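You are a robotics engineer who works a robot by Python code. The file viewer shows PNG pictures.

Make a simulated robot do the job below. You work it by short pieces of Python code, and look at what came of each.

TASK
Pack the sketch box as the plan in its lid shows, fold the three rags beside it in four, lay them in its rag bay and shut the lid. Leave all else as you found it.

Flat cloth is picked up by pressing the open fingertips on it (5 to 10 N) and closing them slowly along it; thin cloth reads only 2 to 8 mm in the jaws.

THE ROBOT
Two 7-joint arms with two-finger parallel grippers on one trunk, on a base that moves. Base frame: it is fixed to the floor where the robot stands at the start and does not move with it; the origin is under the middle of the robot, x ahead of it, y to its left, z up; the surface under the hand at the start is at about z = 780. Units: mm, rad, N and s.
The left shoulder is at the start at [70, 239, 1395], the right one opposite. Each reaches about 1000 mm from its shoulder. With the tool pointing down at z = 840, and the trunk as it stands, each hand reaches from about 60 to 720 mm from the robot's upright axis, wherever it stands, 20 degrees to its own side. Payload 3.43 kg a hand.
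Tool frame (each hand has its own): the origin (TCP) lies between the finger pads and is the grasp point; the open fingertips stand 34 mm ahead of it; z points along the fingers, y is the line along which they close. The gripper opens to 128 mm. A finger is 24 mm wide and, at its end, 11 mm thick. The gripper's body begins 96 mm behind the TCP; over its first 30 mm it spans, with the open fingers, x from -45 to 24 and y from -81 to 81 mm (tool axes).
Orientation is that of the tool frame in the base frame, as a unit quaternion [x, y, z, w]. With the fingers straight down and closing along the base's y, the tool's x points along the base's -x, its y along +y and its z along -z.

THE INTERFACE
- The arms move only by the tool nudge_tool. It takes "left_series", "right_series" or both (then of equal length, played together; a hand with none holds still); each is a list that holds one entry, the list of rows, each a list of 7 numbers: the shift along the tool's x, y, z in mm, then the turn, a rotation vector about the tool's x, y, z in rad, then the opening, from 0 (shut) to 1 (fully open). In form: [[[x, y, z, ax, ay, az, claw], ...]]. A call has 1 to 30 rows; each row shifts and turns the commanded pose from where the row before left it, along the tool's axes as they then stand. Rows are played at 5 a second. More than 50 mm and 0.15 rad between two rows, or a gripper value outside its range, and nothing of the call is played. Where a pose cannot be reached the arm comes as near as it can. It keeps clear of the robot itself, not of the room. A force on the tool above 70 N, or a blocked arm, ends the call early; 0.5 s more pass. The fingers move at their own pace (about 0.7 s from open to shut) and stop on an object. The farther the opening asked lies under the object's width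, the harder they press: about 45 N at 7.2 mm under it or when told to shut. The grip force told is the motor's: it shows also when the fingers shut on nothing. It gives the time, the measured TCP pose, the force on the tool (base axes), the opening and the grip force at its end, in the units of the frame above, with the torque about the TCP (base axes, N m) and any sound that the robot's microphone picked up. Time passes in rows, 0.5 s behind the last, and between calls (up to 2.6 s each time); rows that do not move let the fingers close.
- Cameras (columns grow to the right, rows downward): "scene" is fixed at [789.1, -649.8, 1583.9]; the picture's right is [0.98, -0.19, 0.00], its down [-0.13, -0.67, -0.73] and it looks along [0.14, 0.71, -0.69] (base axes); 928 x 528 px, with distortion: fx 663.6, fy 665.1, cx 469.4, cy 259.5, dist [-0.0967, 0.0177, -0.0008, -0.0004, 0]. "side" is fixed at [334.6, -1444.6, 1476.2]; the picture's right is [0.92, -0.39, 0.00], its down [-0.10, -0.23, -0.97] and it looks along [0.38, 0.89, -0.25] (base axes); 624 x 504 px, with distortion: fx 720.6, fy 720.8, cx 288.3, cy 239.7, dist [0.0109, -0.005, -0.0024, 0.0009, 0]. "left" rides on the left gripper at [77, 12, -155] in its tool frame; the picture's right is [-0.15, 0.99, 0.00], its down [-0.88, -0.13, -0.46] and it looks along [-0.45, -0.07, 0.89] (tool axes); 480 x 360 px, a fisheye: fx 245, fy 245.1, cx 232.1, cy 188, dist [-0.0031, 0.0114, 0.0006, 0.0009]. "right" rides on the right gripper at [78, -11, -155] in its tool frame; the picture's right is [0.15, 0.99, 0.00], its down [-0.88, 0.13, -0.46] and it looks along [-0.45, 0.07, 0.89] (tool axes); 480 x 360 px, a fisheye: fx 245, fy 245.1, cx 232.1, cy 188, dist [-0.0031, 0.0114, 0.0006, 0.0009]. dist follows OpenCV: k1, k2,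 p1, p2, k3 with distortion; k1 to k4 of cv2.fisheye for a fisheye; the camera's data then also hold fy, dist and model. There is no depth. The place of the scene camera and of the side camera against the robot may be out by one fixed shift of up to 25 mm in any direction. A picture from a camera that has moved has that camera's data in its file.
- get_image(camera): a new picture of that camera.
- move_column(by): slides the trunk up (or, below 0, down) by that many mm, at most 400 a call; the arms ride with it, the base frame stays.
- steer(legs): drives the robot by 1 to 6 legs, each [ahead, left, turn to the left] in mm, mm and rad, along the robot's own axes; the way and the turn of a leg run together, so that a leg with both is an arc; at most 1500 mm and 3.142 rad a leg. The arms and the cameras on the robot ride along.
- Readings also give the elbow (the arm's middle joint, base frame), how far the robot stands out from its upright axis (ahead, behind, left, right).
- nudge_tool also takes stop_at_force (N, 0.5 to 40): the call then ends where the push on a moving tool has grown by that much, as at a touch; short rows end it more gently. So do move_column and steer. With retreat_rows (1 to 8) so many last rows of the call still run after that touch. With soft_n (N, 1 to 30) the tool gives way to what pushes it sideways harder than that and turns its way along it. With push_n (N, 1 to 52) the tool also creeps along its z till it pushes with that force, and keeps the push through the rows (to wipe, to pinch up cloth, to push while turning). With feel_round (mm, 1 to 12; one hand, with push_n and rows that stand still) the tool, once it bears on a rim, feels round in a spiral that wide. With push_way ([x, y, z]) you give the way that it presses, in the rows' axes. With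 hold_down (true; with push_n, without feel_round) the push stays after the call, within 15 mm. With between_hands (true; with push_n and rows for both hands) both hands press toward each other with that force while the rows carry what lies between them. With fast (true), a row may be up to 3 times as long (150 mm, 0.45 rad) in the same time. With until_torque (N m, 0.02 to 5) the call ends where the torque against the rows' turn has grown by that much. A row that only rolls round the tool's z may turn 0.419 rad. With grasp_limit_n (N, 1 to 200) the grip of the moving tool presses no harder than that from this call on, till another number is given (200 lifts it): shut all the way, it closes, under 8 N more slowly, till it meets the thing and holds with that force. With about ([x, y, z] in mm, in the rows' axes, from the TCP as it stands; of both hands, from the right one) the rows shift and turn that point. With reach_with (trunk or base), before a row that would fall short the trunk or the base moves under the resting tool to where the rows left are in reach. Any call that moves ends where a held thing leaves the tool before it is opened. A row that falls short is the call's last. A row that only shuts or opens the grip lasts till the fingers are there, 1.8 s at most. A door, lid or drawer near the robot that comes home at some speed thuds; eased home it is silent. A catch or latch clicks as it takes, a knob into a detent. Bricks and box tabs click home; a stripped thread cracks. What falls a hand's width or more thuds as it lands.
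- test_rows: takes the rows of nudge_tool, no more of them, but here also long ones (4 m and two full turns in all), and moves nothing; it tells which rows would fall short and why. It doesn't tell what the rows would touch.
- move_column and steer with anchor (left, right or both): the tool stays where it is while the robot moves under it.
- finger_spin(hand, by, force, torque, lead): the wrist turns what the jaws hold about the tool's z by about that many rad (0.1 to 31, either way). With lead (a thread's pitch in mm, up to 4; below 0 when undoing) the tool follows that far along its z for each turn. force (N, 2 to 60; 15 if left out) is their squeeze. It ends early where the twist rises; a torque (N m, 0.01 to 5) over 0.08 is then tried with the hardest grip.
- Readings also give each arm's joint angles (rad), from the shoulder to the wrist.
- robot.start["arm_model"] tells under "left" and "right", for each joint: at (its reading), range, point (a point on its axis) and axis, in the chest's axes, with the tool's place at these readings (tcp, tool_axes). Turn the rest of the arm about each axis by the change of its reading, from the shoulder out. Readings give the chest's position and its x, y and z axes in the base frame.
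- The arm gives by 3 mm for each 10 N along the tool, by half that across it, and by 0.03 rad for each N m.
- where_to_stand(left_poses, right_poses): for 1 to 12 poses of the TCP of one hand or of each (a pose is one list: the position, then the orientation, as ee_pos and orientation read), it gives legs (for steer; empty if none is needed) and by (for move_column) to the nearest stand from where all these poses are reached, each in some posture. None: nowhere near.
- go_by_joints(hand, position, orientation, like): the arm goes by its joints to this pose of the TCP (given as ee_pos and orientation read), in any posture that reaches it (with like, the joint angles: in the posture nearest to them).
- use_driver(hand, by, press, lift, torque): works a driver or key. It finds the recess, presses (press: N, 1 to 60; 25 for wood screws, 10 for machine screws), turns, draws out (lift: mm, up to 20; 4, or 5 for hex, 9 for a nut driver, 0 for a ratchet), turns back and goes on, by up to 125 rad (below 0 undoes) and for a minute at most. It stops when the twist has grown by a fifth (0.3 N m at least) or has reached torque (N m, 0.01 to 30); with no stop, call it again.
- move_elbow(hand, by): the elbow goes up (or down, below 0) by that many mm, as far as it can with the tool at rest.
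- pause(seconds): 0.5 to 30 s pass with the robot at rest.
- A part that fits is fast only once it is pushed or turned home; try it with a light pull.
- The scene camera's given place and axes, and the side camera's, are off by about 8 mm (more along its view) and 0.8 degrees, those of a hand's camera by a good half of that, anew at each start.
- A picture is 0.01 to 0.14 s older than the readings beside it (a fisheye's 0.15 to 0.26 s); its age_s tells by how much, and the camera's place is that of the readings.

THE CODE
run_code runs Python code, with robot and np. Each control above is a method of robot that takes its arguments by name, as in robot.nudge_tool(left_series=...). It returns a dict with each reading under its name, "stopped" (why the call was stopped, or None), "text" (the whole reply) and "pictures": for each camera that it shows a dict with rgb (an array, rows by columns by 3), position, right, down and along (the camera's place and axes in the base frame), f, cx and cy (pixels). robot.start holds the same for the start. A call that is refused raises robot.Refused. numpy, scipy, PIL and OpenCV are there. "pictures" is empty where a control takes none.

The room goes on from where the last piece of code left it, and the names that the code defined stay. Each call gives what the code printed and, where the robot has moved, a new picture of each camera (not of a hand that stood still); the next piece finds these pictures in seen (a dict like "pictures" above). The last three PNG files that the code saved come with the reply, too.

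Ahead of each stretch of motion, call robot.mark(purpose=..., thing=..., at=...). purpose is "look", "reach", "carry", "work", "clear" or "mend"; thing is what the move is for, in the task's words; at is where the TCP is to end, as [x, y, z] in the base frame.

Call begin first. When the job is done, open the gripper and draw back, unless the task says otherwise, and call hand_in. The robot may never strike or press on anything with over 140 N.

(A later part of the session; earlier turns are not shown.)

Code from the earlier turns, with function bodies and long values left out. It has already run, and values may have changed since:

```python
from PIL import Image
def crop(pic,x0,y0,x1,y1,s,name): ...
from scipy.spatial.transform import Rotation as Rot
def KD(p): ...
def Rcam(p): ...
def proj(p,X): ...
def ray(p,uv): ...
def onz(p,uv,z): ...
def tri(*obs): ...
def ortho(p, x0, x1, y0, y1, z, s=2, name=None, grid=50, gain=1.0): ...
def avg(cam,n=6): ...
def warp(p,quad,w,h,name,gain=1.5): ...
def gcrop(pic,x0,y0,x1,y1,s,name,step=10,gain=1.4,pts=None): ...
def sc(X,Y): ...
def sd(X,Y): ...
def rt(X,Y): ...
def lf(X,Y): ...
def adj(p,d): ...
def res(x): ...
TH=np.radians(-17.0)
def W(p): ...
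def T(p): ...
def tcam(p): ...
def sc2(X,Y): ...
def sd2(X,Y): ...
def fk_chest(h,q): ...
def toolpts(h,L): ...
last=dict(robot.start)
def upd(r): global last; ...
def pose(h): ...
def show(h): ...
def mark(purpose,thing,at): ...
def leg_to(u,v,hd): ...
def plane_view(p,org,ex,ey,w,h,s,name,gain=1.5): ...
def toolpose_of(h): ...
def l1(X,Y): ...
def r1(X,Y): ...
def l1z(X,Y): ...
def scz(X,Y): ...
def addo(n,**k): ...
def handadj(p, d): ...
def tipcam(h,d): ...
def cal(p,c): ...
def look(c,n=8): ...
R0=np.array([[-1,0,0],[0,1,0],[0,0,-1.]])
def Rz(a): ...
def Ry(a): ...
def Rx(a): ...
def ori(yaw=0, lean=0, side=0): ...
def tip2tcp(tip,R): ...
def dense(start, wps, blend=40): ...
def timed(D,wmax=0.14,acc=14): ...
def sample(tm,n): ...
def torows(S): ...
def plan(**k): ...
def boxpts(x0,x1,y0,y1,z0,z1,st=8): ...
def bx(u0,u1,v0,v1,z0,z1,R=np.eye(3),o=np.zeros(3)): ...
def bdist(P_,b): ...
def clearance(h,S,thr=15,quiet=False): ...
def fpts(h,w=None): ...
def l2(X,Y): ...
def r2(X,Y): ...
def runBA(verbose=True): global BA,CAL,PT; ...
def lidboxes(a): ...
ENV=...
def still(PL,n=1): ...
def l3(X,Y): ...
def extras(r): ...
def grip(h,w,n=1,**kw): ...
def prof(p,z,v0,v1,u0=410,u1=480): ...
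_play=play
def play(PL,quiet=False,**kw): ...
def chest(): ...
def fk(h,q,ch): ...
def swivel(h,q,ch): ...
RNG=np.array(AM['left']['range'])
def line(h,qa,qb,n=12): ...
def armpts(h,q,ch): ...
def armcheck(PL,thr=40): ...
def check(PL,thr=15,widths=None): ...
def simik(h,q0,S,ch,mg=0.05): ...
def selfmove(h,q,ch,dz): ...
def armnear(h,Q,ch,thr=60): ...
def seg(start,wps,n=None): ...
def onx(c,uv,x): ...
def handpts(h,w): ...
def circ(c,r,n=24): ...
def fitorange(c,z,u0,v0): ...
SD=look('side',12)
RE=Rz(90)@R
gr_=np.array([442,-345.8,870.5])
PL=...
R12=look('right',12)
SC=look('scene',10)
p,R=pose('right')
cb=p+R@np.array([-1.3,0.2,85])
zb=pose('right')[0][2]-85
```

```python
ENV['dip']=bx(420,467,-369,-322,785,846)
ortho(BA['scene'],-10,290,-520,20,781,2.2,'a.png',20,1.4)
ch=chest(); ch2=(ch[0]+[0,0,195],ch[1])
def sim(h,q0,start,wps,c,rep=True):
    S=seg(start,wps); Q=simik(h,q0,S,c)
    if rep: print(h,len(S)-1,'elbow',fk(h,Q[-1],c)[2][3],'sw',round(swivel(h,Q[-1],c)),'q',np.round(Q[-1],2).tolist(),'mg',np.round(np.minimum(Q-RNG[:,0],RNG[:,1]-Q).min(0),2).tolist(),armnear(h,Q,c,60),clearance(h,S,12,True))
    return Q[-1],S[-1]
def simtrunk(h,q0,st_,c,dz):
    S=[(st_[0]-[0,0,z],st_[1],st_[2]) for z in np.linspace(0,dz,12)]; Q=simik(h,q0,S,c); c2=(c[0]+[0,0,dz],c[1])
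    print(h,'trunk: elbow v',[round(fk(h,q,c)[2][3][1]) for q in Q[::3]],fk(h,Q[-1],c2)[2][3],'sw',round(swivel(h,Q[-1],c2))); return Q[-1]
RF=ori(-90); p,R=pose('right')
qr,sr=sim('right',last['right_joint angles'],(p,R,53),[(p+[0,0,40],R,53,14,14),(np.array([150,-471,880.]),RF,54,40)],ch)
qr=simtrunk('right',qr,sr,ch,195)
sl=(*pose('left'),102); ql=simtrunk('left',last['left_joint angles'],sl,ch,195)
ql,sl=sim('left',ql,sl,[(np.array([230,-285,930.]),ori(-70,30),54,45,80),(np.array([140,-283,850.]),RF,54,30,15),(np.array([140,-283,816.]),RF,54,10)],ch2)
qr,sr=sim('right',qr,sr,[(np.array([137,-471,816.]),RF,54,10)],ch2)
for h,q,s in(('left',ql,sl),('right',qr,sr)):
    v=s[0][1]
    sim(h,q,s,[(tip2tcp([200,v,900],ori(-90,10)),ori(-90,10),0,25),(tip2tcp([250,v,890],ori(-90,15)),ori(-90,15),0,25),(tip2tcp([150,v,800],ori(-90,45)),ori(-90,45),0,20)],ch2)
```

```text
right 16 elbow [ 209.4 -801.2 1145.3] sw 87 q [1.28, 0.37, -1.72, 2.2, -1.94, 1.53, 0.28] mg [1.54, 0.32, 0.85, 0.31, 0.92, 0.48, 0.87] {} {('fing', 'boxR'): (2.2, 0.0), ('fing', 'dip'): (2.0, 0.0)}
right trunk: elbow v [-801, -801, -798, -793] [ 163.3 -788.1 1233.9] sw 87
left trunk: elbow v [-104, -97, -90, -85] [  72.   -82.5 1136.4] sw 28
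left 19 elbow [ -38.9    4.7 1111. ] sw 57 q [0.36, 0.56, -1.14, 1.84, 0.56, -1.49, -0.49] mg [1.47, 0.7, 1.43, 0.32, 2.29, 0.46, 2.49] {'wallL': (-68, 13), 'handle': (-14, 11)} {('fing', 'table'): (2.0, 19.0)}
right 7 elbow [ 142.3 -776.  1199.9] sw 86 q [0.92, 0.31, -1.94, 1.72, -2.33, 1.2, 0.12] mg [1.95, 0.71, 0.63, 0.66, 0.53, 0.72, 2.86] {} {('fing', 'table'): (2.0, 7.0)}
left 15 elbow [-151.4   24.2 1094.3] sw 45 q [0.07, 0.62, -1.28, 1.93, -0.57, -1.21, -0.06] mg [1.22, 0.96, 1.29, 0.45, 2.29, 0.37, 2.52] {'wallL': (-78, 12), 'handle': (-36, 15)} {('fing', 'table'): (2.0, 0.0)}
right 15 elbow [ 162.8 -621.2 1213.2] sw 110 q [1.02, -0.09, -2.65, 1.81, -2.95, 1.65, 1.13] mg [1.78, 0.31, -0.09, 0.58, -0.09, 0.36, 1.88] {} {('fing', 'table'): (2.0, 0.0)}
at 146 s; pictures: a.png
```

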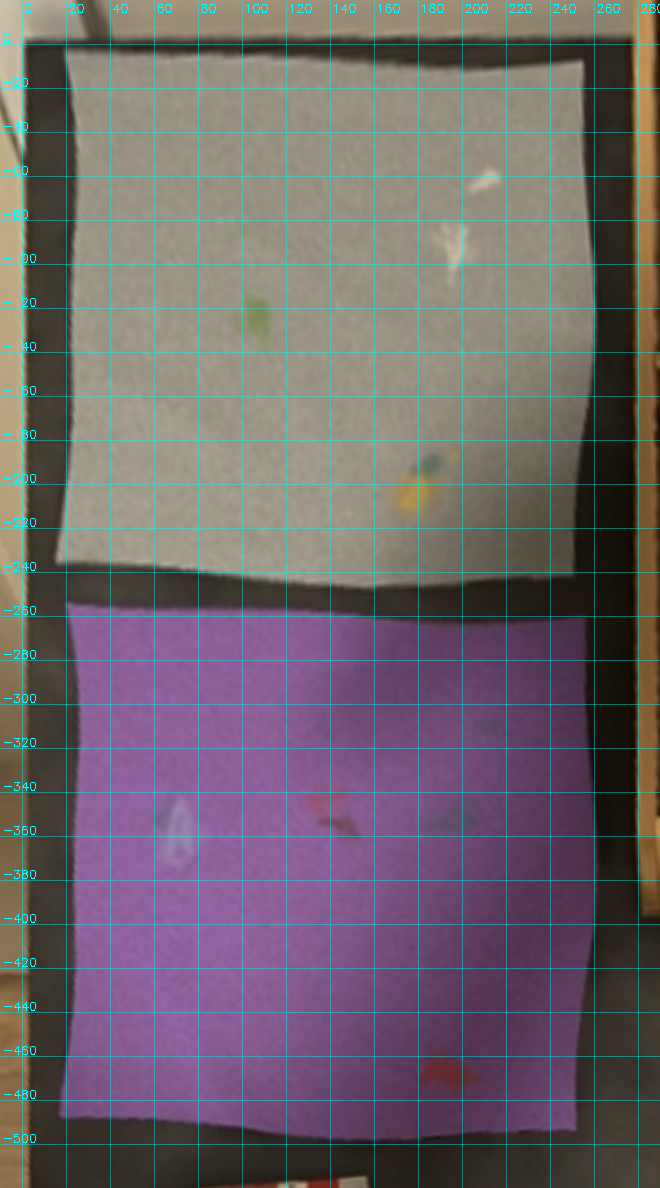

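```python
def setswivel(h,q,c,sw):
    q=np.array(q,float); p0,R0_,_,_=fk(h,q,c)
    for it in range(400):
        pp,RR,pts,axs=fk(h,q,c); J=np.vstack([np.cross(axs,pp-pts).T/300,axs.T]); n=np.linalg.svd(J)[2][-1]
        e=np.r_[(p0-pp)/300,Rot.from_matrix(R0_@RR.T).as_rotvec()]
        s0=swivel(h,q,c); g=(swivel(h,q+n*1e-3,c)-s0)/1e-3
        if abs(sw-s0)<0.1: break
        q=q+np.linalg.pinv(J)@e+n*np.clip((sw-s0)/g,-0.03,0.03)
    return q
def oriF(h,lean,splay=7):
    # fingers close along u; cameras point inward; wrists splayed outward
    return Ry(-lean)@Rx(-splay if h=='left' else splay)@Rz(90 if h=='left' else -90)@R0
def wp(tip,R,w,v,b=40): return (tip2tcp(tip,R),R,w,v,b)
def foldpath(h,v,u0=138): return [wp([u0+30,v,850],oriF(h,4),0,20,25),wp([232,v,892],oriF(h,12),0,20,15),wp([200,v,850],oriF(h,25),0,16,25),wp([125,v,793],oriF(h,42),0,16)]
for base in ((-330,-540),(-300,-540)):
  c2=(np.array([base[0]+6,base[1]-3,1460.]),ch[1]); print('BASE',base)
  for swL in (20,35):
    RL_=oriF('left',0); st_=(tip2tcp([140,-281,782],RL_),RL_,54)
    q=simik('left',last['left_joint angles'],seg((fk('left',last['left_joint angles'],c2)[0],pose('left')[1],54),[(st_[0],RL_,54,40)]),c2)[-1]; print('natural',round(swivel('left',q,c2)))
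    q=setswivel('left',q,c2,swL); print(' L',swL,np.round(q,2).tolist())
    q,s=sim('left',q,st_,foldpath('left',-281),c2)
    q,s=sim('left',q,s,[wp([95,-281,830],oriF('left',42),20,16,15),wp([158,-376,840],ori(),54,30,15),wp([158,-376,785],ori(),54,10)],c2)
    q,s=sim('left',q,s,[wp([158,-376,900],ori(10,8),0,20,30),wp([420,-105,940],ori(90,15),0,30,20),wp([420,-105,885],ori(90,15),0,16),wp([345,-105,800],ori(90,25),0,16)],c2)
    q,s=sim('left',q,s,[wp([330,-105,870],ori(90,25),20,16,20),wp([140,-281,840],RL_,54,40,15),wp([140,-281,782],RL_,54,10)],c2)
  for swR in (45,60):
    RR_=oriF('right',0); st_=(tip2tcp([137,-473,782],RR_),RR_,54)
    q=simik('right',last['right_joint angles'],seg((fk('right',last['right_joint angles'],c2)[0],pose('right')[1],54),[(st_[0],RR_,54,40)]),c2)[-1]; print('natural',round(swivel('right',q,c2)))
    q=setswivel('right',q,c2,swR); print(' R',swR,np.round(q,2).tolist())
    q,s=sim('right',q,st_,foldpath('right',-473),c2)
    q,s=sim('right',q,s,[wp([140,-30,785],RR_,54,30)] if False else [wp([138,-220,785],RR_,54,30)],c2)
```

```text
BASE (-330, -540)
natural -26
 L 20 [0.08, 0.24, -0.14, 1.63, 0.37, -1.65, 1.73]
left 18 elbow [-384.8 -212.8 1058.4] sw 25 q [-0.37, 0.22, -0.07, 1.86, 0.24, -0.72, 1.62] mg [0.78, 0.62, 2.43, 0.61, 2.48, 0.25, 1.24] {} {('fing', 'table'): (0.5, 0.0)}
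left 20 elbow [ -99.8 -158.2 1089. ] sw 44 q [0.36, 0.4, -0.83, 1.59, 0.53, -1.55, 0.75] mg [0.71, 0.62, 1.74, 0.49, 2.3, 0.34, 1.37] {'handle': (9, 10)} {('fing', 'table'): (4.6, 0.0)}
left 29 elbow [-102.7 -136.5 1096.9] sw 31 q [0.33, 0.41, -0.12, 1.18, 0.45, -1.06, 1.51] mg [1.48, 0.79, 1.74, 0.58, 2.33, 0.25, 1.49] {'handle': (31, 9)} {('fing', 'table'): (5.0, 0.0), ('fing', 'floor'): (9.9, 29.0)}
left 17 elbow [-192.9 -182.3 1053.3] sw 26 q [0.09, 0.3, -0.22, 1.63, 0.43, -1.62, 1.8] mg [1.24, 0.7, 2.35, 0.74, 2.4, 0.25, 1.16] {'handle': (22, 5)} {('fing', 'floor'): (9.9, 0.0), ('fing', 'table'): (0.5, 17.0)}
natural -26
 L 35 [0.12, 0.4, -0.35, 1.63, 0.53, -1.56, 1.92]
left 18 elbow [-368.6 -150.5 1072.7] sw 38 q [-0.35, 0.38, -0.24, 1.86, 0.11, -0.69, 1.94] mg [0.8, 0.79, 2.21, 0.61, 2.32, 0.35, 1.04] {'handle': (29, 12)} {('fing', 'table'): (0.5, 0.0)}
left 20 elbow [ -71.3 -133.2 1113.9] sw 55 q [0.46, 0.47, -1.02, 1.59, 0.63, -1.47, 0.88] mg [0.73, 0.79, 1.55, 0.49, 2.19, 0.43, 1.06] {'wallL': (13, 9), 'handle': (-16, 8)} {('fing', 'table'): (4.6, 0.0)}
left 29 elbow [ -99.6  -95.9 1119.8] sw 46 q [0.36, 0.53, -0.35, 1.18, 0.57, -0.99, 1.67] mg [1.52, 0.87, 1.55, 0.58, 2.19, 0.34, 1.33] {'handle': (17, 29), 'wallL': (31, 11)} {('fing', 'table'): (5.0, 0.0), ('fing', 'floor'): (9.9, 29.0)}
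left 17 elbow [-173.8 -122.5 1079.9] sw 42 q [0.15, 0.47, -0.45, 1.63, 0.6, -1.51, 1.99] mg [1.31, 0.87, 2.11, 0.74, 2.23, 0.37, 0.96] {'wallL': (18, 5), 'handle': (-1, 8)} {('fing', 'floor'): (9.9, 0.0), ('fing', 'table'): (0.5, 17.0)}
natural 79
 R 45 [0.56, 0.12, -1.24, 1.38, -2.52, 1.38, -0.44]
right 18 elbow [  95.7 -667.3 1247.9] sw 119 q [1.1, -0.23, -2.64, 1.61, -2.88, 1.34, 1.11] mg [1.72, 0.17, -0.08, 0.86, -0.02, 0.51, 1.89] {} {('fing', 'table'): (0.5, 0.0)}
right 11 elbow [ -32.9 -501.6 1226.4] sw 57 q [0.78, -0.63, -1.6, 0.26, -2.16, 0.99, -0.53] mg [1.85, -0.23, -0.08, 0.23, -0.03, 0.66, 1.89] {} {('fing', 'table'): (-3.2, 6.0)}
natural 79
 R 60 [0.71, 0.15, -1.48, 1.38, -2.37, 1.26, -0.3]
right 18 elbow [  95.7 -667.3 1247.9] sw 119 q [1.1, -0.23, -2.64, 1.61, -2.88, 1.34, 1.11] mg [1.79, 0.17, -0.08, 0.86, -0.02, 0.64, 1.89] {} {('fing', 'table'): (0.5, 0.0)}
right 11 elbow [ -33.5 -500.7 1226.9] sw 57 q [0.77, -0.63, -1.6, 0.25, -2.16, 0.99, -0.54] mg [1.85, -0.23, -0.08, 0.22, -0.03, 0.66, 1.89] {} {('fing', 'table'): (-3.2, 6.0)}
BASE (-300, -540)
natural -29
 L 20 [0.01, 0.24, -0.12, 1.71, 0.36, -1.66, 1.73]
left 18 elbow [-383.1 -215.6 1067.6] sw 27 q [-0.45, 0.21, -0.05, 1.9, 0.24, -0.7, 1.6] mg [0.71, 0.61, 2.45, 0.55, 2.49, 0.23, 1.24] {} {('fing', 'table'): (0.5, 0.0)}
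left 20 elbow [ -94.6 -151.2 1081.9] sw 43 q [0.29, 0.42, -0.81, 1.67, 0.49, -1.57, 0.78] mg [0.63, 0.61, 1.75, 0.45, 2.33, 0.32, 1.39] {'handle': (7, 10), 'wallL': (60, 10)} {('fing', 'table'): (4.6, 0.0)}
left 29 elbow [-104.4 -136.1 1084.8] sw 31 q [0.25, 0.4, -0.06, 1.3, 0.43, -1.1, 1.51] mg [1.4, 0.8, 1.75, 0.5, 2.35, 0.22, 1.47] {'handle': (24, 10)} {('fing', 'table'): (5.0, 0.0), ('fing', 'floor'): (9.9, 29.0)}
left 17 elbow [-193.7 -186.7 1048. ] sw 25 q [0.01, 0.29, -0.18, 1.71, 0.41, -1.64, 1.79] mg [1.17, 0.69, 2.39, 0.66, 2.41, 0.23, 1.17] {'handle': (20, 5)} {('fing', 'floor'): (9.9, 0.0), ('fing', 'table'): (0.5, 17.0)}
natural -29
 L 35 [0.05, 0.41, -0.33, 1.71, 0.51, -1.57, 1.93]
left 18 elbow [-367.5 -153.7 1080.7] sw 40 q [-0.42, 0.37, -0.22, 1.9, 0.09, -0.66, 1.93] mg [0.73, 0.78, 2.24, 0.55, 2.33, 0.33, 1.03] {'handle': (28, 11)} {('fing', 'table'): (0.5, 0.0)}
left 20 elbow [ -64.3 -125.1 1106.2] sw 53 q [0.4, 0.49, -1.0, 1.67, 0.59, -1.49, 0.9] mg [0.66, 0.78, 1.57, 0.45, 2.23, 0.4, 1.07] {'wallL': (10, 9), 'handle': (-16, 8)} {('fing', 'table'): (4.6, 0.0)}
left 29 elbow [-101.6  -90.3 1109.7] sw 46 q [0.27, 0.54, -0.3, 1.3, 0.54, -1.02, 1.69] mg [1.43, 0.89, 1.57, 0.5, 2.21, 0.31, 1.32] {'handle': (6, 29), 'wallL': (24, 12)} {('fing', 'table'): (5.0, 0.0), ('fing', 'floor'): (9.9, 29.0)}
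left 17 elbow [-174.5 -122.7 1074. ] sw 40 q [0.07, 0.46, -0.41, 1.71, 0.56, -1.53, 1.99] mg [1.22, 0.87, 2.16, 0.66, 2.26, 0.35, 0.96] {'wallL': (15, 5), 'handle': (-7, 7)} {('fing', 'floor'): (9.9, 0.0), ('fing', 'table'): (0.5, 17.0)}
natural 77
 R 45 [0.54, 0.14, -1.28, 1.47, -2.55, 1.4, -0.38]
right 18 elbow [ 115.5 -681.8 1224.9] sw 110 q [1.04, -0.19, -2.58, 1.65, -2.93, 1.43, 1.06] mg [1.69, 0.21, -0.02, 0.8, -0.07, 0.49, 1.95] {} {('fing', 'table'): (0.5, 0.0)}
right 11 elbow [  -1.6 -520.4 1206.9] sw 52 q [0.73, -0.58, -1.56, 0.43, -2.28, 1.05, -0.42] mg [1.87, -0.17, -0.02, 0.4, -0.07, 0.58, 1.95] {} {('fing', 'table'): (-3.2, 6.0)}
natural 77
 R 60 [0.69, 0.17, -1.52, 1.47, -2.41, 1.28, -0.22]
right 18 elbow [ 115.5 -681.8 1224.9] sw 110 q [1.04, -0.19, -2.58, 1.65, -2.93, 1.43, 1.06] mg [1.8, 0.21, -0.02, 0.8, -0.07, 0.58, 1.95] {} {('fing', 'table'): (0.5, 0.0)}
right 11 elbow [  -1.5 -520.4 1206.9] sw 52 q [0.73, -0.58, -1.56, 0.43, -2.28, 1.05, -0.42] mg [1.87, -0.17, -0.02, 0.4, -0.07, 0.58, 1.95] {} {('fing', 'table'): (-3.2, 6.0)}
at 146 s; pictures: none, as the robot has not moved
```

```python
def foldpath(h,v,lean,u0=138): return [wp([u0+30,v,850],oriF(h,lean*0.25),0,20,25),wp([232,v,892],oriF(h,lean*0.5),0,20,15),wp([200,v,850],oriF(h,lean*0.7),0,16,25),wp([125,v,793],oriF(h,lean),0,16)]
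def quick(h,q,s,wps,c):
    S=seg(s,wps); S=S[::2]+[S[-1]]; Q=simik(h,q,S,c); return Q,S[-1]
def wallgap(Q,c):
    g=1e9
    for q in Q:
        P_,rad,_=armpts('left',q,c); g=min(g,(20-P_[:,1]-rad).min(),min(bdist(P_[k:k+1],ENV['handle'])-rad[k] for k in range(3,9)))
    return round(g)
def mgs(Q): m=np.minimum(Q-RNG[:,0],RNG[:,1]-Q).min(0); return (int(m.argmin())+1,round(float(m.min()),2))
qL0=[0.08,0.24,-0.14,1.63,0.37,-1.65,1.73]; qR0=[0.71,0.15,-1.48,1.38,-2.37,1.26,-0.3]
def place(h,q,st_,c,sw):
    a=fk(h,q,c); return setswivel(h,simik(h,q,seg((a[0],a[1],54),[(st_[0],st_[1],54,25)]),c)[-1],c,sw)
for bu,bv,bz in ((-290,-490,1395),(-290,-490,1440),(-290,-520,1395),(-260,-480,1440),(-320,-500,1370)):
    c2=(np.array([bu+6,bv-3,bz*1.]),ch[1]); print('BASE',bu,bv,bz)
    for swL in (-5,8):
        RL_=oriF('left',0); s=(tip2tcp([140,-281,782],RL_),RL_,54); q=place('left',qL0,s,c2,swL); o=[]
        for wps in (foldpath('left',-281,35),[wp([105,-281,830],oriF('left',35),20,16,15),wp([158,-376,840],ori(),54,30,15),wp([158,-376,785],ori(),54,10)],
                    [wp([158,-376,900],ori(10,12),0,20,30),wp([420,-105,940],ori(90,20),0,30,20),wp([420,-105,885],ori(90,20),0,16),wp([345,-105,800],ori(90,25),0,16)]):
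            Q,s=quick('left',q,s,wps,c2); q=Q[-1]; o.append((wallgap(Q,c2),mgs(Q),round(swivel('left',q,c2))))
        print(' L',swL,o)
    for swR,ln in ((60,20),(80,30)):
        RR_=oriF('right',0); s0=(tip2tcp([137,-473,782],RR_),RR_,54); q=place('right',qR0,s0,c2,swR); o=[]
        Q,s=quick('right',q,s0,foldpath('right',-473,ln),c2); o.append((mgs(Q),round(swivel('right',Q[-1],c2)),fk('right',Q[-1],c2)[2][3].round().tolist()))
        Q,s=quick('right',Q[-1],s,[wp([138,-222,783],RR_,54,30)],c2); o.append((mgs(Q),round(Q[-1][3],2)))
        print(' R',swR,ln,o)
```

```text
BASE -290 -490 1395
 L -5 [(154, (6, 0.05), 0), (47, (6, 0.05), 30), (-22, (6, 0.05), 29)]
 L 8 [(104, (6, 0.08), 9), (15, (6, 0.07), 33), (-22, (6, 0.05), 29)]
 R 60 20 [((5, 0.05), 67, [60.0, -840.0, 1088.0]), ((5, 0.05), np.float64(1.1))]
 R 80 30 [((5, 0.05), 114, [175.0, -703.0, 1229.0]), ((2, 0.05), np.float64(1.1))]
BASE -290 -490 1440
 L -5 [(173, (6, 0.18), -5), (71, (6, 0.13), 22), (65, (6, 0.1), 7)]
 L 8 [(106, (6, 0.21), 9), (16, (6, 0.19), 33), (12, (6, 0.14), 21)]
 R 60 20 [((5, 0.05), 77, [83.0, -824.0, 1150.0]), ((5, 0.05), np.float64(0.95))]
 R 80 30 [((3, -0.01), 118, [166.0, -679.0, 1258.0]), ((3, -0.01), np.float64(0.95))]
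BASE -290 -520 1395
 L -5 [(159, (6, 0.05), 6), (56, (6, 0.06), 32), (6, (6, 0.05), 25)]
 L 8 [(135, (6, 0.07), 11), (40, (6, 0.07), 33), (6, (6, 0.05), 25)]
 R 60 20 [((5, 0.05), 63, [59.0, -841.0, 1079.0]), ((2, 0.03), np.float64(0.96))]
 R 80 30 [((5, 0.05), 100, [159.0, -747.0, 1192.0]), ((2, 0.03), np.float64(0.96))]
BASE -260 -480 1440
 L -5 [(164, (6, 0.18), -5), (59, (6, 0.12), 21), (58, (6, 0.08), 8)]
 L 8 [(93, (6, 0.21), 8), (4, (6, 0.17), 32), (0, (6, 0.11), 21)]
 R 60 20 [((5, 0.05), 88, [145.0, -795.0, 1181.0]), ((5, 0.05), np.float64(1.08))]
 R 80 30 [((3, -0.04), 117, [190.0, -666.0, 1247.0]), ((3, -0.04), np.float64(1.09))]
BASE -320 -500 1370
 L -5 [(72, (6, 0.02), 19), (-5, (6, 0.09), 41), (-28, (6, 0.05), 33)]
 L 8 [(72, (6, 0.05), 19), (-5, (6, 0.09), 41), (-28, (6, 0.05), 33)]
 R 60 20 [((5, 0.07), 59, [16.0, -844.0, 1049.0]), ((5, 0.07), np.float64(1.03))]
 R 80 30 [((5, 0.05), 98, [131.0, -775.0, 1174.0]), ((2, 0.05), np.float64(1.03))]
at 146 s; pictures: none, as the robot has not moved
```

```python
ch=chest(); db=np.array([-36,-59,0.]); c1=(ch[0]+db,ch[1]); c2=(c1[0]+[0,0,180],ch[1])
p,R=pose('right'); RR_=oriF('right',0); RL_=oriF('left',0)
wR=[(p+[0,0,40],R,53,14,14),(tip2tcp([137,-473,850],RR_)-db,RR_,54,40)]
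qr,sr=sim('right',last['right_joint angles'],(p,R,53),wR,ch); sr=(sr[0]+db,sr[1],sr[2])
qr=simtrunk('right',qr,sr,c1,180)
sl=(pose('left')[0]+db,pose('left')[1],102); ql=simtrunk('left',last['left_joint angles'],sl,c1,180)
wL=[wp([215,-281,930],Ry(-25)@oriF('left',0)@Rz(25),54,45,80),wp([140,-281,830],RL_,54,30,15),wp([140,-281,788],RL_,54,10)]
ql,sl=sim('left',ql,sl,wL,c2)
qr,sr=sim('right',qr,sr,[wp([137,-473,788],RR_,54,10)],c2)
sim('left',ql,sl,foldpath('left',-281,25),c2); sim('right',qr,sr,foldpath('right',-473,20),c2); sim('right',setswivel('right',qr,c2,55),sr,foldpath('right',-473,20),c2)
print(fk('right',setswivel('right',qr,c2,55),c2)[2][3])
```

```text
right 16 elbow [ 213.6 -780.7 1139.9] sw 84 q [1.27, 0.33, -1.67, 2.1, -1.95, 1.43, 0.23] mg [1.54, 0.32, 0.87, 0.41, 0.91, 0.57, 0.87] {} {('fing', 'boxR'): (2.2, 0.0), ('fing', 'dip'): (2.0, 0.0)}
right trunk: elbow v [-840, -839, -837, -833] [ 134.5 -828.3 1221.5] sw 84
left trunk: elbow v [-163, -156, -150, -145] [  45.1 -142.4 1128.5] sw 27
left 20 elbow [-197.5 -310.5 1020.5] sw -11 q [-0.02, -0.14, 0.17, 1.83, -0.01, -1.8, 1.39] mg [1.12, 0.26, 2.15, 0.28, 2.78, 0.1, 1.6] {} {('fing', 'table'): (6.5, 20.0)}
right 7 elbow [ 116.9 -816.2 1191.9] sw 84 q [0.94, 0.26, -1.86, 1.65, -2.26, 1.11, 0.04] mg [1.94, 0.67, 0.7, 0.71, 0.6, 0.8, 2.91] {} {('fing', 'table'): (6.5, 7.0)}
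left 17 elbow [-325.5 -322.4 1034.6] sw -12 q [-0.32, -0.17, 0.18, 2.03, 0.13, -1.28, 1.29] mg [0.83, 0.24, 2.39, 0.48, 2.73, 0.13, 1.61] {} {('fing', 'table'): (6.5, 0.0)}
right 17 elbow [  91.2 -817.5 1161.5] sw 79 q [0.86, 0.27, -1.96, 1.83, -2.81, 1.29, 0.35] mg [1.86, 0.67, 0.61, 0.68, 0.05, 0.71, 2.65] {} {('fing', 'table'): (6.5, 0.0)}
right 17 elbow [  90.6 -817.9 1160.9] sw 79 q [0.85, 0.27, -1.96, 1.83, -2.81, 1.3, 0.35] mg [1.76, 0.67, 0.61, 0.68, 0.05, 0.5, 2.65] {} {('fing', 'table'): (6.5, 0.0)}
[  25.1 -823.2 1104.6]
at 146 s; pictures: none, as the robot has not moved
```

```python
PL=plan(right=wR); Q=check(PL)
mark('reach','purple rag',tip2tcp([137,-473,788],RR_))
r=play(PL)
r=upd(robot.steer(legs=[leg_to(-290,-495,0)])); print(r['stopped'],extras(r),T(list(last['robot x, y, heading'][:2])+[0]),last['robot x, y, heading'][2]-TH)
r=upd(robot.move_column(by=180,anchor='both')); print(r['stopped'],extras(r),T(last['chest position'])); show('left'); show('right')
PL=plan(left=wL,right=[wp([137,-473,788],RR_,54,10)]); Q=check(PL)
```

```text
right 16 rows; near: {('fing', 'boxR'): (2.2, 0.0), ('fing', 'dip'): (2.0, 0.0)}
  right arm near {} limit margins [1.54, 0.32, 0.87, 0.41, 0.91, 0.57, 0.87] end q [1.27, 0.33, -1.67, 2.1, -1.95, 1.43, 0.23] elbow [ 213.6 -780.7 1139.9]
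  between arms (76, 3)
every row is in reach
  err [0.  0.6 0.1] [-0.1  0.1 -0.1] right tcp [ 173.  -417.6  883.8] z [-0.001, 0.12, -0.993] y [1.0, -0.002, -0.001] w 52.4 gf 0.0 F [0.1 0.  0.9] elbow [ 213.1 -780.7 1135. ] q [1.26, 0.32, -1.66, 2.1, -1.95, 1.44, 0.23]
None [] [-289.8 -494.5    0. ] 0.0037059728390360647
None [] [-285.  -494.4 1443.9]
left tcp [ 454.2 -301.7 1274.3] z [0.928, -0.001, -0.373] y [0.0, 1.0, -0.003] w 102.0 gf 0.1 F [ 1.3  0.1 -2.5] elbow [  48.4 -143.  1128. ] q [0.63, 0.3, -0.42, 2.05, 0.01, -1.42, 0.51]
right tcp [ 137.1 -476.2  883.2] z [-0.0, 0.12, -0.993] y [1.0, -0.005, -0.001] w 52.4 gf 0.1 F [-0.3  0.1 -0.3] elbow [ 131.5 -828.7 1217. ] q [1.02, 0.3, -1.82, 1.8, -2.21, 1.22, 0.09]
left 20 rows; near: {('fing', 'table'): (6.5, 20.0)}
right 20 rows; near: {('fing', 'table'): (6.5, 20.0)}
  left arm near {} limit margins [1.13, 0.26, 2.15, 0.28, 2.78, 0.09, 1.6] end q [-0.02, -0.14, 0.16, 1.83, -0.02, -1.81, 1.4] elbow [-196.4 -309.4 1018.8]
  right arm near {} limit margins [1.95, 0.67, 0.71, 0.72, 0.6, 0.79, 2.91] end q [0.94, 0.27, -1.85, 1.65, -2.26, 1.11, 0.03] elbow [ 113.2 -816.7 1188.5]
  between arms (37, 16)
every row is in reach
at 155 s; pictures: scene, right, left, side
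```

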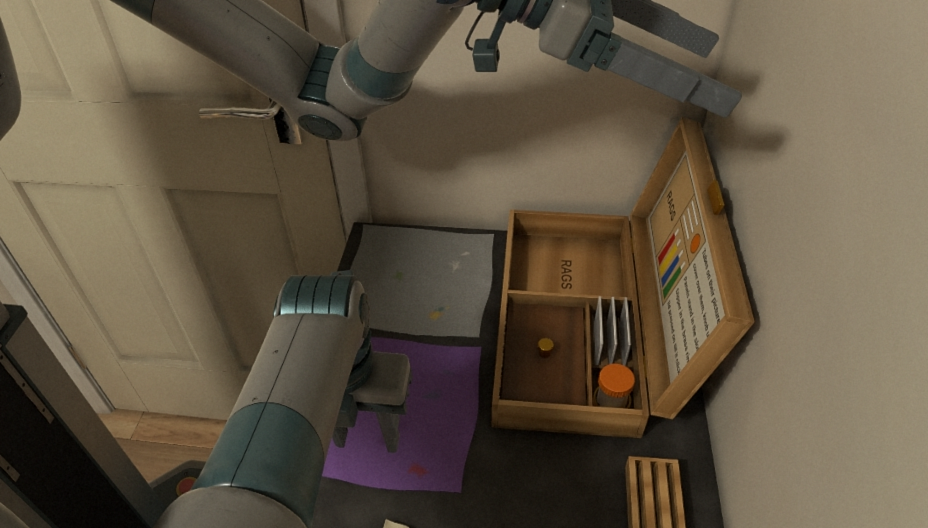

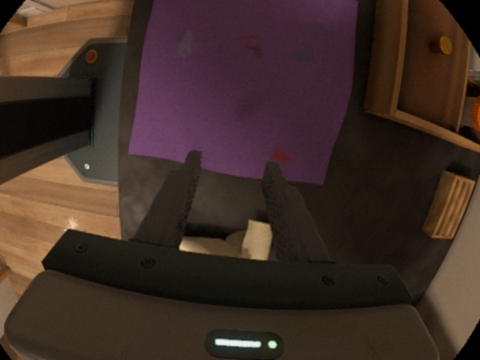

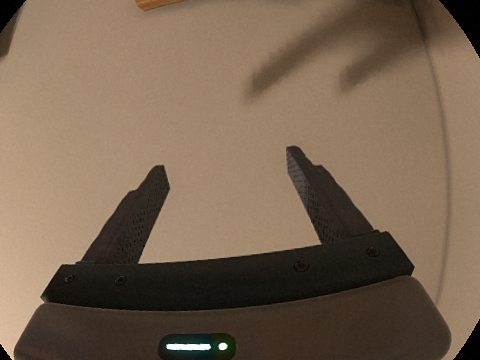

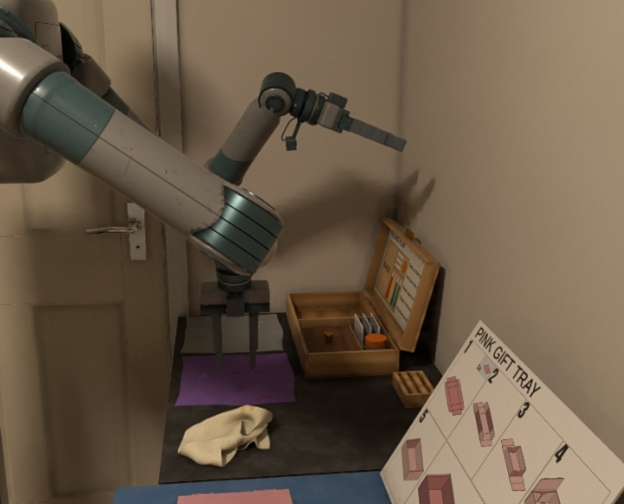

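```python
PL=plan(left=wL,right=[wp([136,-473,788],RR_,54,10)])
r=play(still(PL,1))
La=look('left',8); Ra=look('right',8)
a=ortho(La,-10,290,-520,-220,781,2.4,None,20,1.6); b=ortho(Ra,-10,290,-520,-220,781,2.4,None,20,1.6)
Image.fromarray(np.hstack([a,b])).save('a.png')
```

```text
err [-0.8 -1.1  0.3] [-0.1  0.   0.1] left tcp [ 139.2 -277.9  822. ] z [0.0, -0.124, -0.992] y [-1.0, -0.001, 0.0] w 54.3 gf 0.0 F [0.1 0.8 1.4] elbow [-192.8 -315.  1021. ] q [-0.01, -0.15, 0.18, 1.82, -0.02, -1.8, 1.39]
  err [-1.   1.1  0.9] [-0.1  0.1 -0.3] right tcp [ 135.  -476.   822.6] z [-0.0, 0.12, -0.993] y [1.0, -0.005, -0.001] w 52.4 gf 0.1 F [-0.9 -0.3  1.2] elbow [ 113.2 -816.5 1188. ] q [0.93, 0.26, -1.85, 1.65, -2.27, 1.12, 0.03]
at 161 s; pictures: scene, right, left, side, a.png
```

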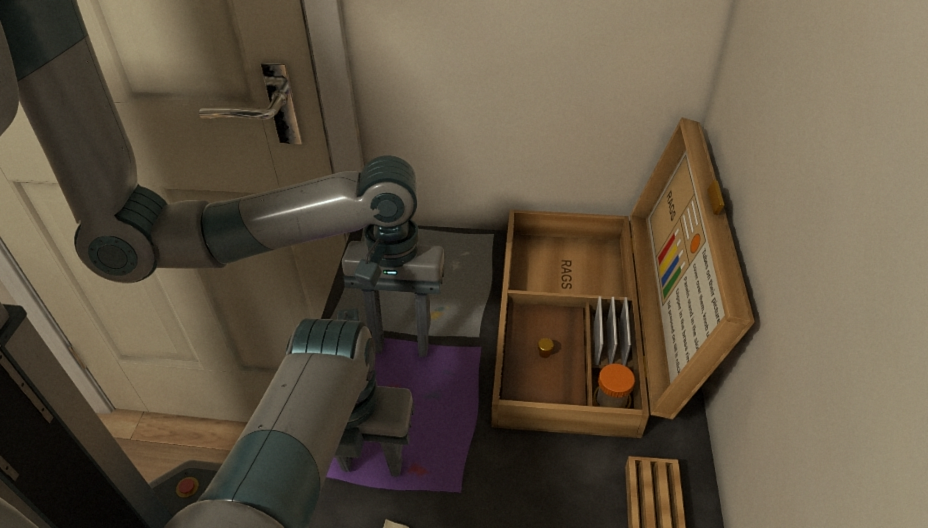

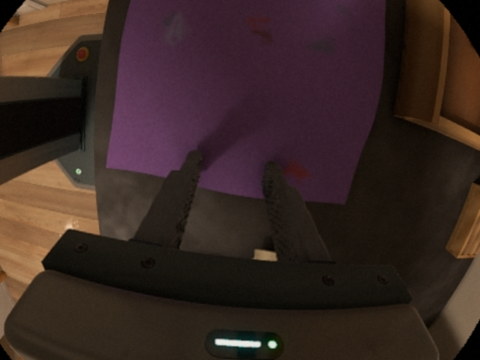

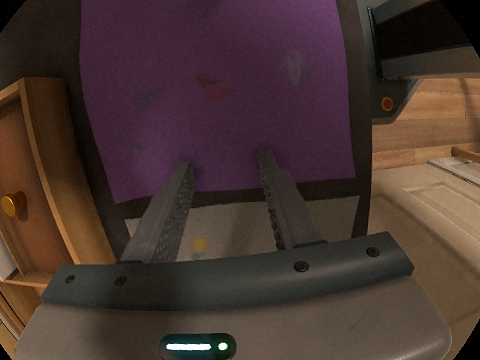

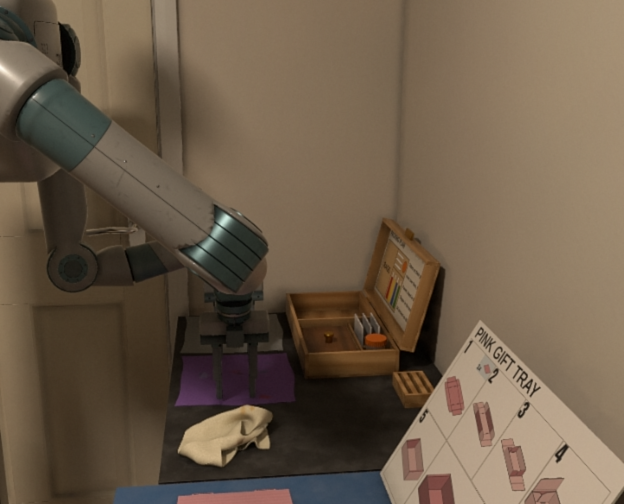

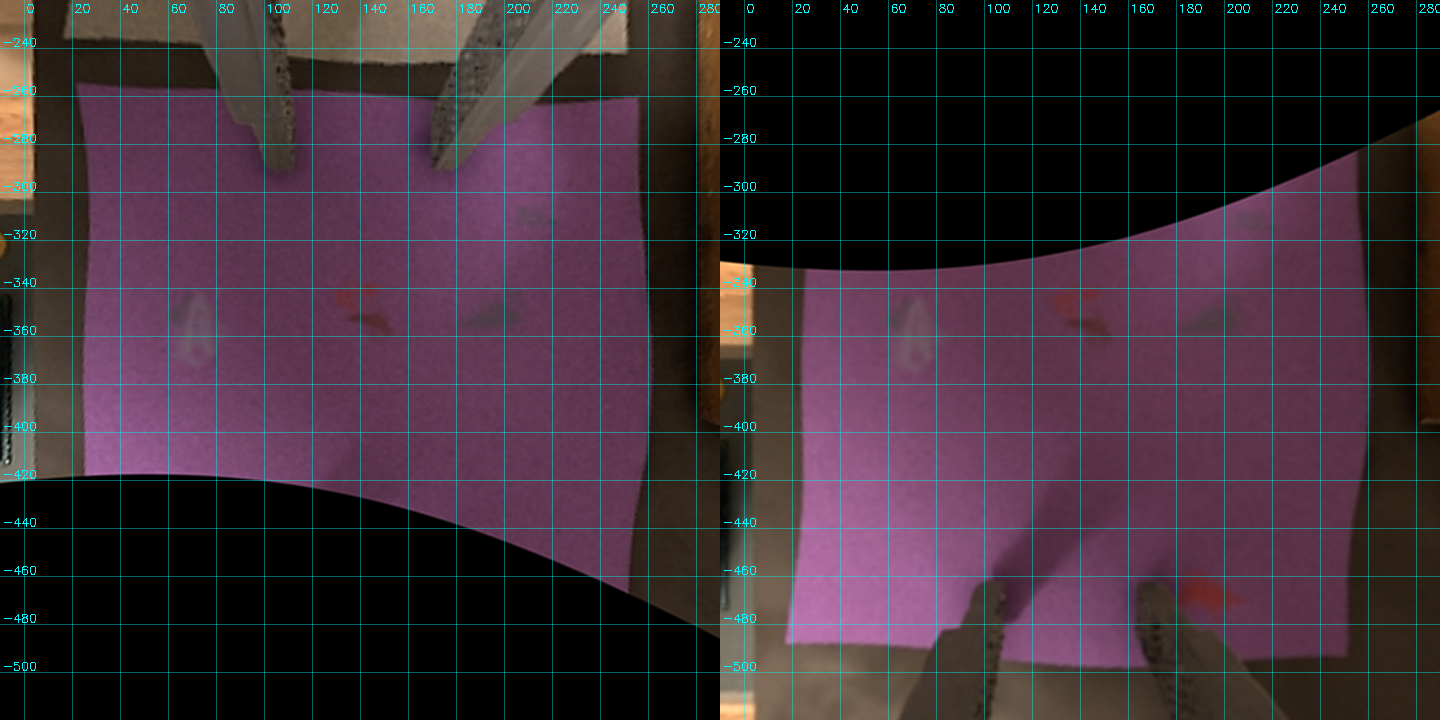

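```python
import inspect
print(ENV.keys() if hasattr(ENV,'keys') else ENV)
show('left');show('right')
```

```text
dict_keys(['table', 'wallB', 'wallL', 'handle', 'boxF', 'boxB', 'boxR', 'boxL', 'div', 'div2', 'floor', 'rack', 'card', 'lidtop', 'lidF', 'lidB', 'lidR', 'lidL', 'tab', 'q3', 'q2', 'q1', 'cover', 'knob', 'rag', 'dip'])
left tcp [ 139.2 -277.9  822. ] z [0.0, -0.124, -0.992] y [-1.0, -0.001, 0.0] w 54.3 gf 0.0 F [0.1 0.8 1.4] elbow [-192.8 -315.  1021. ] q [-0.01, -0.15, 0.18, 1.82, -0.02, -1.8, 1.39]
right tcp [ 135.  -476.   822.6] z [-0.0, 0.12, -0.993] y [1.0, -0.005, -0.001] w 52.4 gf 0.1 F [-0.9 -0.3  1.2] elbow [ 113.2 -816.5 1188. ] q [0.93, 0.26, -1.85, 1.65, -2.27, 1.12, 0.03]
at 161 s; pictures: none, as the robot has not moved
```

```python
S0=look('scene',4); D0=look('side',4); L0=look('left',3); Rr0=look('right',3)
gcrop(S0,0,0,928,528,1.5,'s.png',step=0,gain=1.2)
gcrop(D0,0,0,624,504,1.6,'d.png',step=0,gain=1.2)
a=gcrop(L0,0,0,480,360,1.5,None,step=0,gain=1.2); b=gcrop(Rr0,0,0,480,360,1.5,None,step=0,gain=1.2)
Image.fromarray(np.hstack([a,b])).save('h.png')
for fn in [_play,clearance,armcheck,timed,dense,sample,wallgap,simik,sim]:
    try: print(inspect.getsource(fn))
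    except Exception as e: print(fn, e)
print(ENV)
```

```text
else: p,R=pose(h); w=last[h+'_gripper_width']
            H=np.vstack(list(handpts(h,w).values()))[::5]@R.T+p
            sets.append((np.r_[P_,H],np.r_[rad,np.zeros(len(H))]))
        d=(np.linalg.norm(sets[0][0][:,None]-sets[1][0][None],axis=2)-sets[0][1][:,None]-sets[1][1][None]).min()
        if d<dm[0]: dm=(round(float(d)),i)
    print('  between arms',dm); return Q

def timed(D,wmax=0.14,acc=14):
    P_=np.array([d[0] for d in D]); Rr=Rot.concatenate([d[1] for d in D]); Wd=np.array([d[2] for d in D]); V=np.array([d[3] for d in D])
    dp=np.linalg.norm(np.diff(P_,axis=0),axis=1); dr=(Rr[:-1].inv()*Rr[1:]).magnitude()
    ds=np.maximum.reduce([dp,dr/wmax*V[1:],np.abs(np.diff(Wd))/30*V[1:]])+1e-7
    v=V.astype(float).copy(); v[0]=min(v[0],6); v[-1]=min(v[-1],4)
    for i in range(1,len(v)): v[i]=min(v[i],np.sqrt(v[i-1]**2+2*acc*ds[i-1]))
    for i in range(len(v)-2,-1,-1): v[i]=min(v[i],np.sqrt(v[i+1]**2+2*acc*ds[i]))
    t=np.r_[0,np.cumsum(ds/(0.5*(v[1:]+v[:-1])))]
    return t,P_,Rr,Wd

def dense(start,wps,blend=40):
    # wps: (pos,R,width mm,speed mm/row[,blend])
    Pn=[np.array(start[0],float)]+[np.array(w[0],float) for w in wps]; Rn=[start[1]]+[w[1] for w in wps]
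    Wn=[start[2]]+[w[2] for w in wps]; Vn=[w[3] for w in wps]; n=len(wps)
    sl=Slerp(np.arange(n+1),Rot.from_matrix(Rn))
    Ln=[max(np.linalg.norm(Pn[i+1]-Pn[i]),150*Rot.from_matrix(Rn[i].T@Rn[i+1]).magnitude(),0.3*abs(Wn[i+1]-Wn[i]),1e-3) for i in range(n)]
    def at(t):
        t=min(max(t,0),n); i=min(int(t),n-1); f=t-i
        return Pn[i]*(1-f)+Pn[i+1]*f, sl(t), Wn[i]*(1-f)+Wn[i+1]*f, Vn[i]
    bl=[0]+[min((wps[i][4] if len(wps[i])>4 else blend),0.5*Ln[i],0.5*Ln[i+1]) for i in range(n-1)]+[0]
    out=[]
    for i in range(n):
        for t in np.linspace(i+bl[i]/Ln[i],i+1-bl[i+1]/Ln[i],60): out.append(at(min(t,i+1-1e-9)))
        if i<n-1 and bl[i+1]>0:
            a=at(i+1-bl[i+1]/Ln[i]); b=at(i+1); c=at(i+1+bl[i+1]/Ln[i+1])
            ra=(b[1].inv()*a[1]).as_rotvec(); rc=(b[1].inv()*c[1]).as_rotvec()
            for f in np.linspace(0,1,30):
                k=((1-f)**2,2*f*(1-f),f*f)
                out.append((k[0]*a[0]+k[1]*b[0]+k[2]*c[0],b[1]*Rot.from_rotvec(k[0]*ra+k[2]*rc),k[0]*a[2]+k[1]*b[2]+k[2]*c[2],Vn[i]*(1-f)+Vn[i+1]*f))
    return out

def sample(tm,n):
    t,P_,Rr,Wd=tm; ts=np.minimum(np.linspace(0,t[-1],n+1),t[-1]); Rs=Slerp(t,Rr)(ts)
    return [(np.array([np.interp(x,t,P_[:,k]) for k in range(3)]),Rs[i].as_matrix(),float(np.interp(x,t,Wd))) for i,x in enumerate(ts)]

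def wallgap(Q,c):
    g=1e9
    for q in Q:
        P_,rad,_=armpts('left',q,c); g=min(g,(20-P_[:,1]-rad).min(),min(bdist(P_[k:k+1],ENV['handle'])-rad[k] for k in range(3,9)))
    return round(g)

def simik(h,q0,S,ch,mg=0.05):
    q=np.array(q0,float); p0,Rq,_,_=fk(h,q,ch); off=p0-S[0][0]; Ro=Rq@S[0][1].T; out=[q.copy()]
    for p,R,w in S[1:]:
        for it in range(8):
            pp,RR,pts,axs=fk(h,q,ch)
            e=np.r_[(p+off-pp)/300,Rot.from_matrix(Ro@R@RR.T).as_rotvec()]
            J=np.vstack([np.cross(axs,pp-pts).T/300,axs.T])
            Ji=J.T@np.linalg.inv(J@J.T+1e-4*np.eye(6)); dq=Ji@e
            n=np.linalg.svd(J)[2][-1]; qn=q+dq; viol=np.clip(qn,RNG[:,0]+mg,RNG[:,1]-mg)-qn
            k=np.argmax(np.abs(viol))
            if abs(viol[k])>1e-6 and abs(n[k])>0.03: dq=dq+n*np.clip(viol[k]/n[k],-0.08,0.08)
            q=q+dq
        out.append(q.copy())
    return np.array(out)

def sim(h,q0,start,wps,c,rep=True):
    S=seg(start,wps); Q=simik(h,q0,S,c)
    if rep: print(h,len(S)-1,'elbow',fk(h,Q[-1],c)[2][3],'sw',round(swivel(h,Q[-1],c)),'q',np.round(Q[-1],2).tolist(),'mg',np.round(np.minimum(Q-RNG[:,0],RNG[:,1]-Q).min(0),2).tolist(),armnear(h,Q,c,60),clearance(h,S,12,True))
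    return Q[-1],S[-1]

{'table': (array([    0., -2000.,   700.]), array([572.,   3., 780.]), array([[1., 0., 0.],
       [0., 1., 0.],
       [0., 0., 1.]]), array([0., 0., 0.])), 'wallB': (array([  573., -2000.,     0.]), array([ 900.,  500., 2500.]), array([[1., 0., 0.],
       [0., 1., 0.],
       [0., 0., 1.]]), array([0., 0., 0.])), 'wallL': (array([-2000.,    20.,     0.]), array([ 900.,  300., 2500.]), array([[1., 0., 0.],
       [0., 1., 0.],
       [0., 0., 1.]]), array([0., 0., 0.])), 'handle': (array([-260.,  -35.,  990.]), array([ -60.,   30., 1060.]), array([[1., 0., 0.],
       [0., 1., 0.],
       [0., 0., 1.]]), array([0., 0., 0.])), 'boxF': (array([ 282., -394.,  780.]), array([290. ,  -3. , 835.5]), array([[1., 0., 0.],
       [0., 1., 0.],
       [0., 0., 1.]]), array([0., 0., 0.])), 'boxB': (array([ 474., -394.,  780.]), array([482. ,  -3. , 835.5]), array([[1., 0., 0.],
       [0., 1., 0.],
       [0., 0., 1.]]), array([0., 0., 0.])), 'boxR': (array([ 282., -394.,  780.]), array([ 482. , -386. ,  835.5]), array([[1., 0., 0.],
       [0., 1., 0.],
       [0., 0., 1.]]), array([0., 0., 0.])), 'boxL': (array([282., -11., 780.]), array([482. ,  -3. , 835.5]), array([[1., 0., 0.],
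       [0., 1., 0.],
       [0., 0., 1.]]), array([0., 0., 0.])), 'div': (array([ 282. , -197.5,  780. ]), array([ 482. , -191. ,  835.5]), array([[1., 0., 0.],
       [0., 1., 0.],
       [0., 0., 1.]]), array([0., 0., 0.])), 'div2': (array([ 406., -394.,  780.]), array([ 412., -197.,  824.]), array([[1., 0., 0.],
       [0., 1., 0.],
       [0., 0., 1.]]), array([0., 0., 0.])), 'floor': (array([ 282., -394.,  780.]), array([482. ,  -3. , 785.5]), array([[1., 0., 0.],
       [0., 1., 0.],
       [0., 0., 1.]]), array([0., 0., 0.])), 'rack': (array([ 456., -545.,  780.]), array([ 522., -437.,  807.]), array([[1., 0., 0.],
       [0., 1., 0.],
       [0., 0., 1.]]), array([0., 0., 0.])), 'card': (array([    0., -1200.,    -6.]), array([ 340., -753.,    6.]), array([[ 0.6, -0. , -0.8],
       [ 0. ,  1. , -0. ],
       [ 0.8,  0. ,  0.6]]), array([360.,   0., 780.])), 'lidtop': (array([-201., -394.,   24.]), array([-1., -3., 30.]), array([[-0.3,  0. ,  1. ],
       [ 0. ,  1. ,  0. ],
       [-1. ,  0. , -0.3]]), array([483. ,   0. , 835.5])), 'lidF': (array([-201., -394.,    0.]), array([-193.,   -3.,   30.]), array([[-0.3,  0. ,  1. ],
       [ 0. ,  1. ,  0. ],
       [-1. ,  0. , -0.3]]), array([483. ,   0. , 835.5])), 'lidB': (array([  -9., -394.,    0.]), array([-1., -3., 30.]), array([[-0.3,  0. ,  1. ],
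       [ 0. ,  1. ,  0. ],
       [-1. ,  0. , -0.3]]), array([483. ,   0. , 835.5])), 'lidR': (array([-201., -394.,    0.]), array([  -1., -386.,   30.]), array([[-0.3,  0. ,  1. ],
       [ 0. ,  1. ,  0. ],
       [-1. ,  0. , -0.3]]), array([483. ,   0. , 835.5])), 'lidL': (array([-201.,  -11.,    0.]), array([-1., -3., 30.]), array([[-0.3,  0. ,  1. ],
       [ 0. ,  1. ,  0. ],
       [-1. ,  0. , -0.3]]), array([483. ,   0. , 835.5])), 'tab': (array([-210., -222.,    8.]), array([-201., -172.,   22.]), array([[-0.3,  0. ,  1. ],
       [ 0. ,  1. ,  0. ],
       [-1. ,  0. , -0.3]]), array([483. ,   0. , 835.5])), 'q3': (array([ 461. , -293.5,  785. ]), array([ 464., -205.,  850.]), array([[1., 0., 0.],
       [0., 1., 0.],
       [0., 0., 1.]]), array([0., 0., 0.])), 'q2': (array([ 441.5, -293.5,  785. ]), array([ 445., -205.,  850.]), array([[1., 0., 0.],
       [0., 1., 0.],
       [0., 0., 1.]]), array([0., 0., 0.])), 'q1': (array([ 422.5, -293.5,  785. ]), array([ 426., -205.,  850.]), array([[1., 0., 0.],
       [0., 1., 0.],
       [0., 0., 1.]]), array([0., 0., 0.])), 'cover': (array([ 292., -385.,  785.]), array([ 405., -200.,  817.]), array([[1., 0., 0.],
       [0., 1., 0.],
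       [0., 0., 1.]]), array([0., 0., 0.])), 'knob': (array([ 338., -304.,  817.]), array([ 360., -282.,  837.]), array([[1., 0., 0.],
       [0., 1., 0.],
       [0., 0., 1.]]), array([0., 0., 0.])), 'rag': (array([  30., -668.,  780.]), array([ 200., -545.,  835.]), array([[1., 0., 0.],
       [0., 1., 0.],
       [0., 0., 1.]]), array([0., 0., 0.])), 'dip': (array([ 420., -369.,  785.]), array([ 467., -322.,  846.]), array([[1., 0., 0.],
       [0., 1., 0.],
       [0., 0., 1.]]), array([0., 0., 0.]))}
at 161 s; pictures: s.png, d.png, h.png
```

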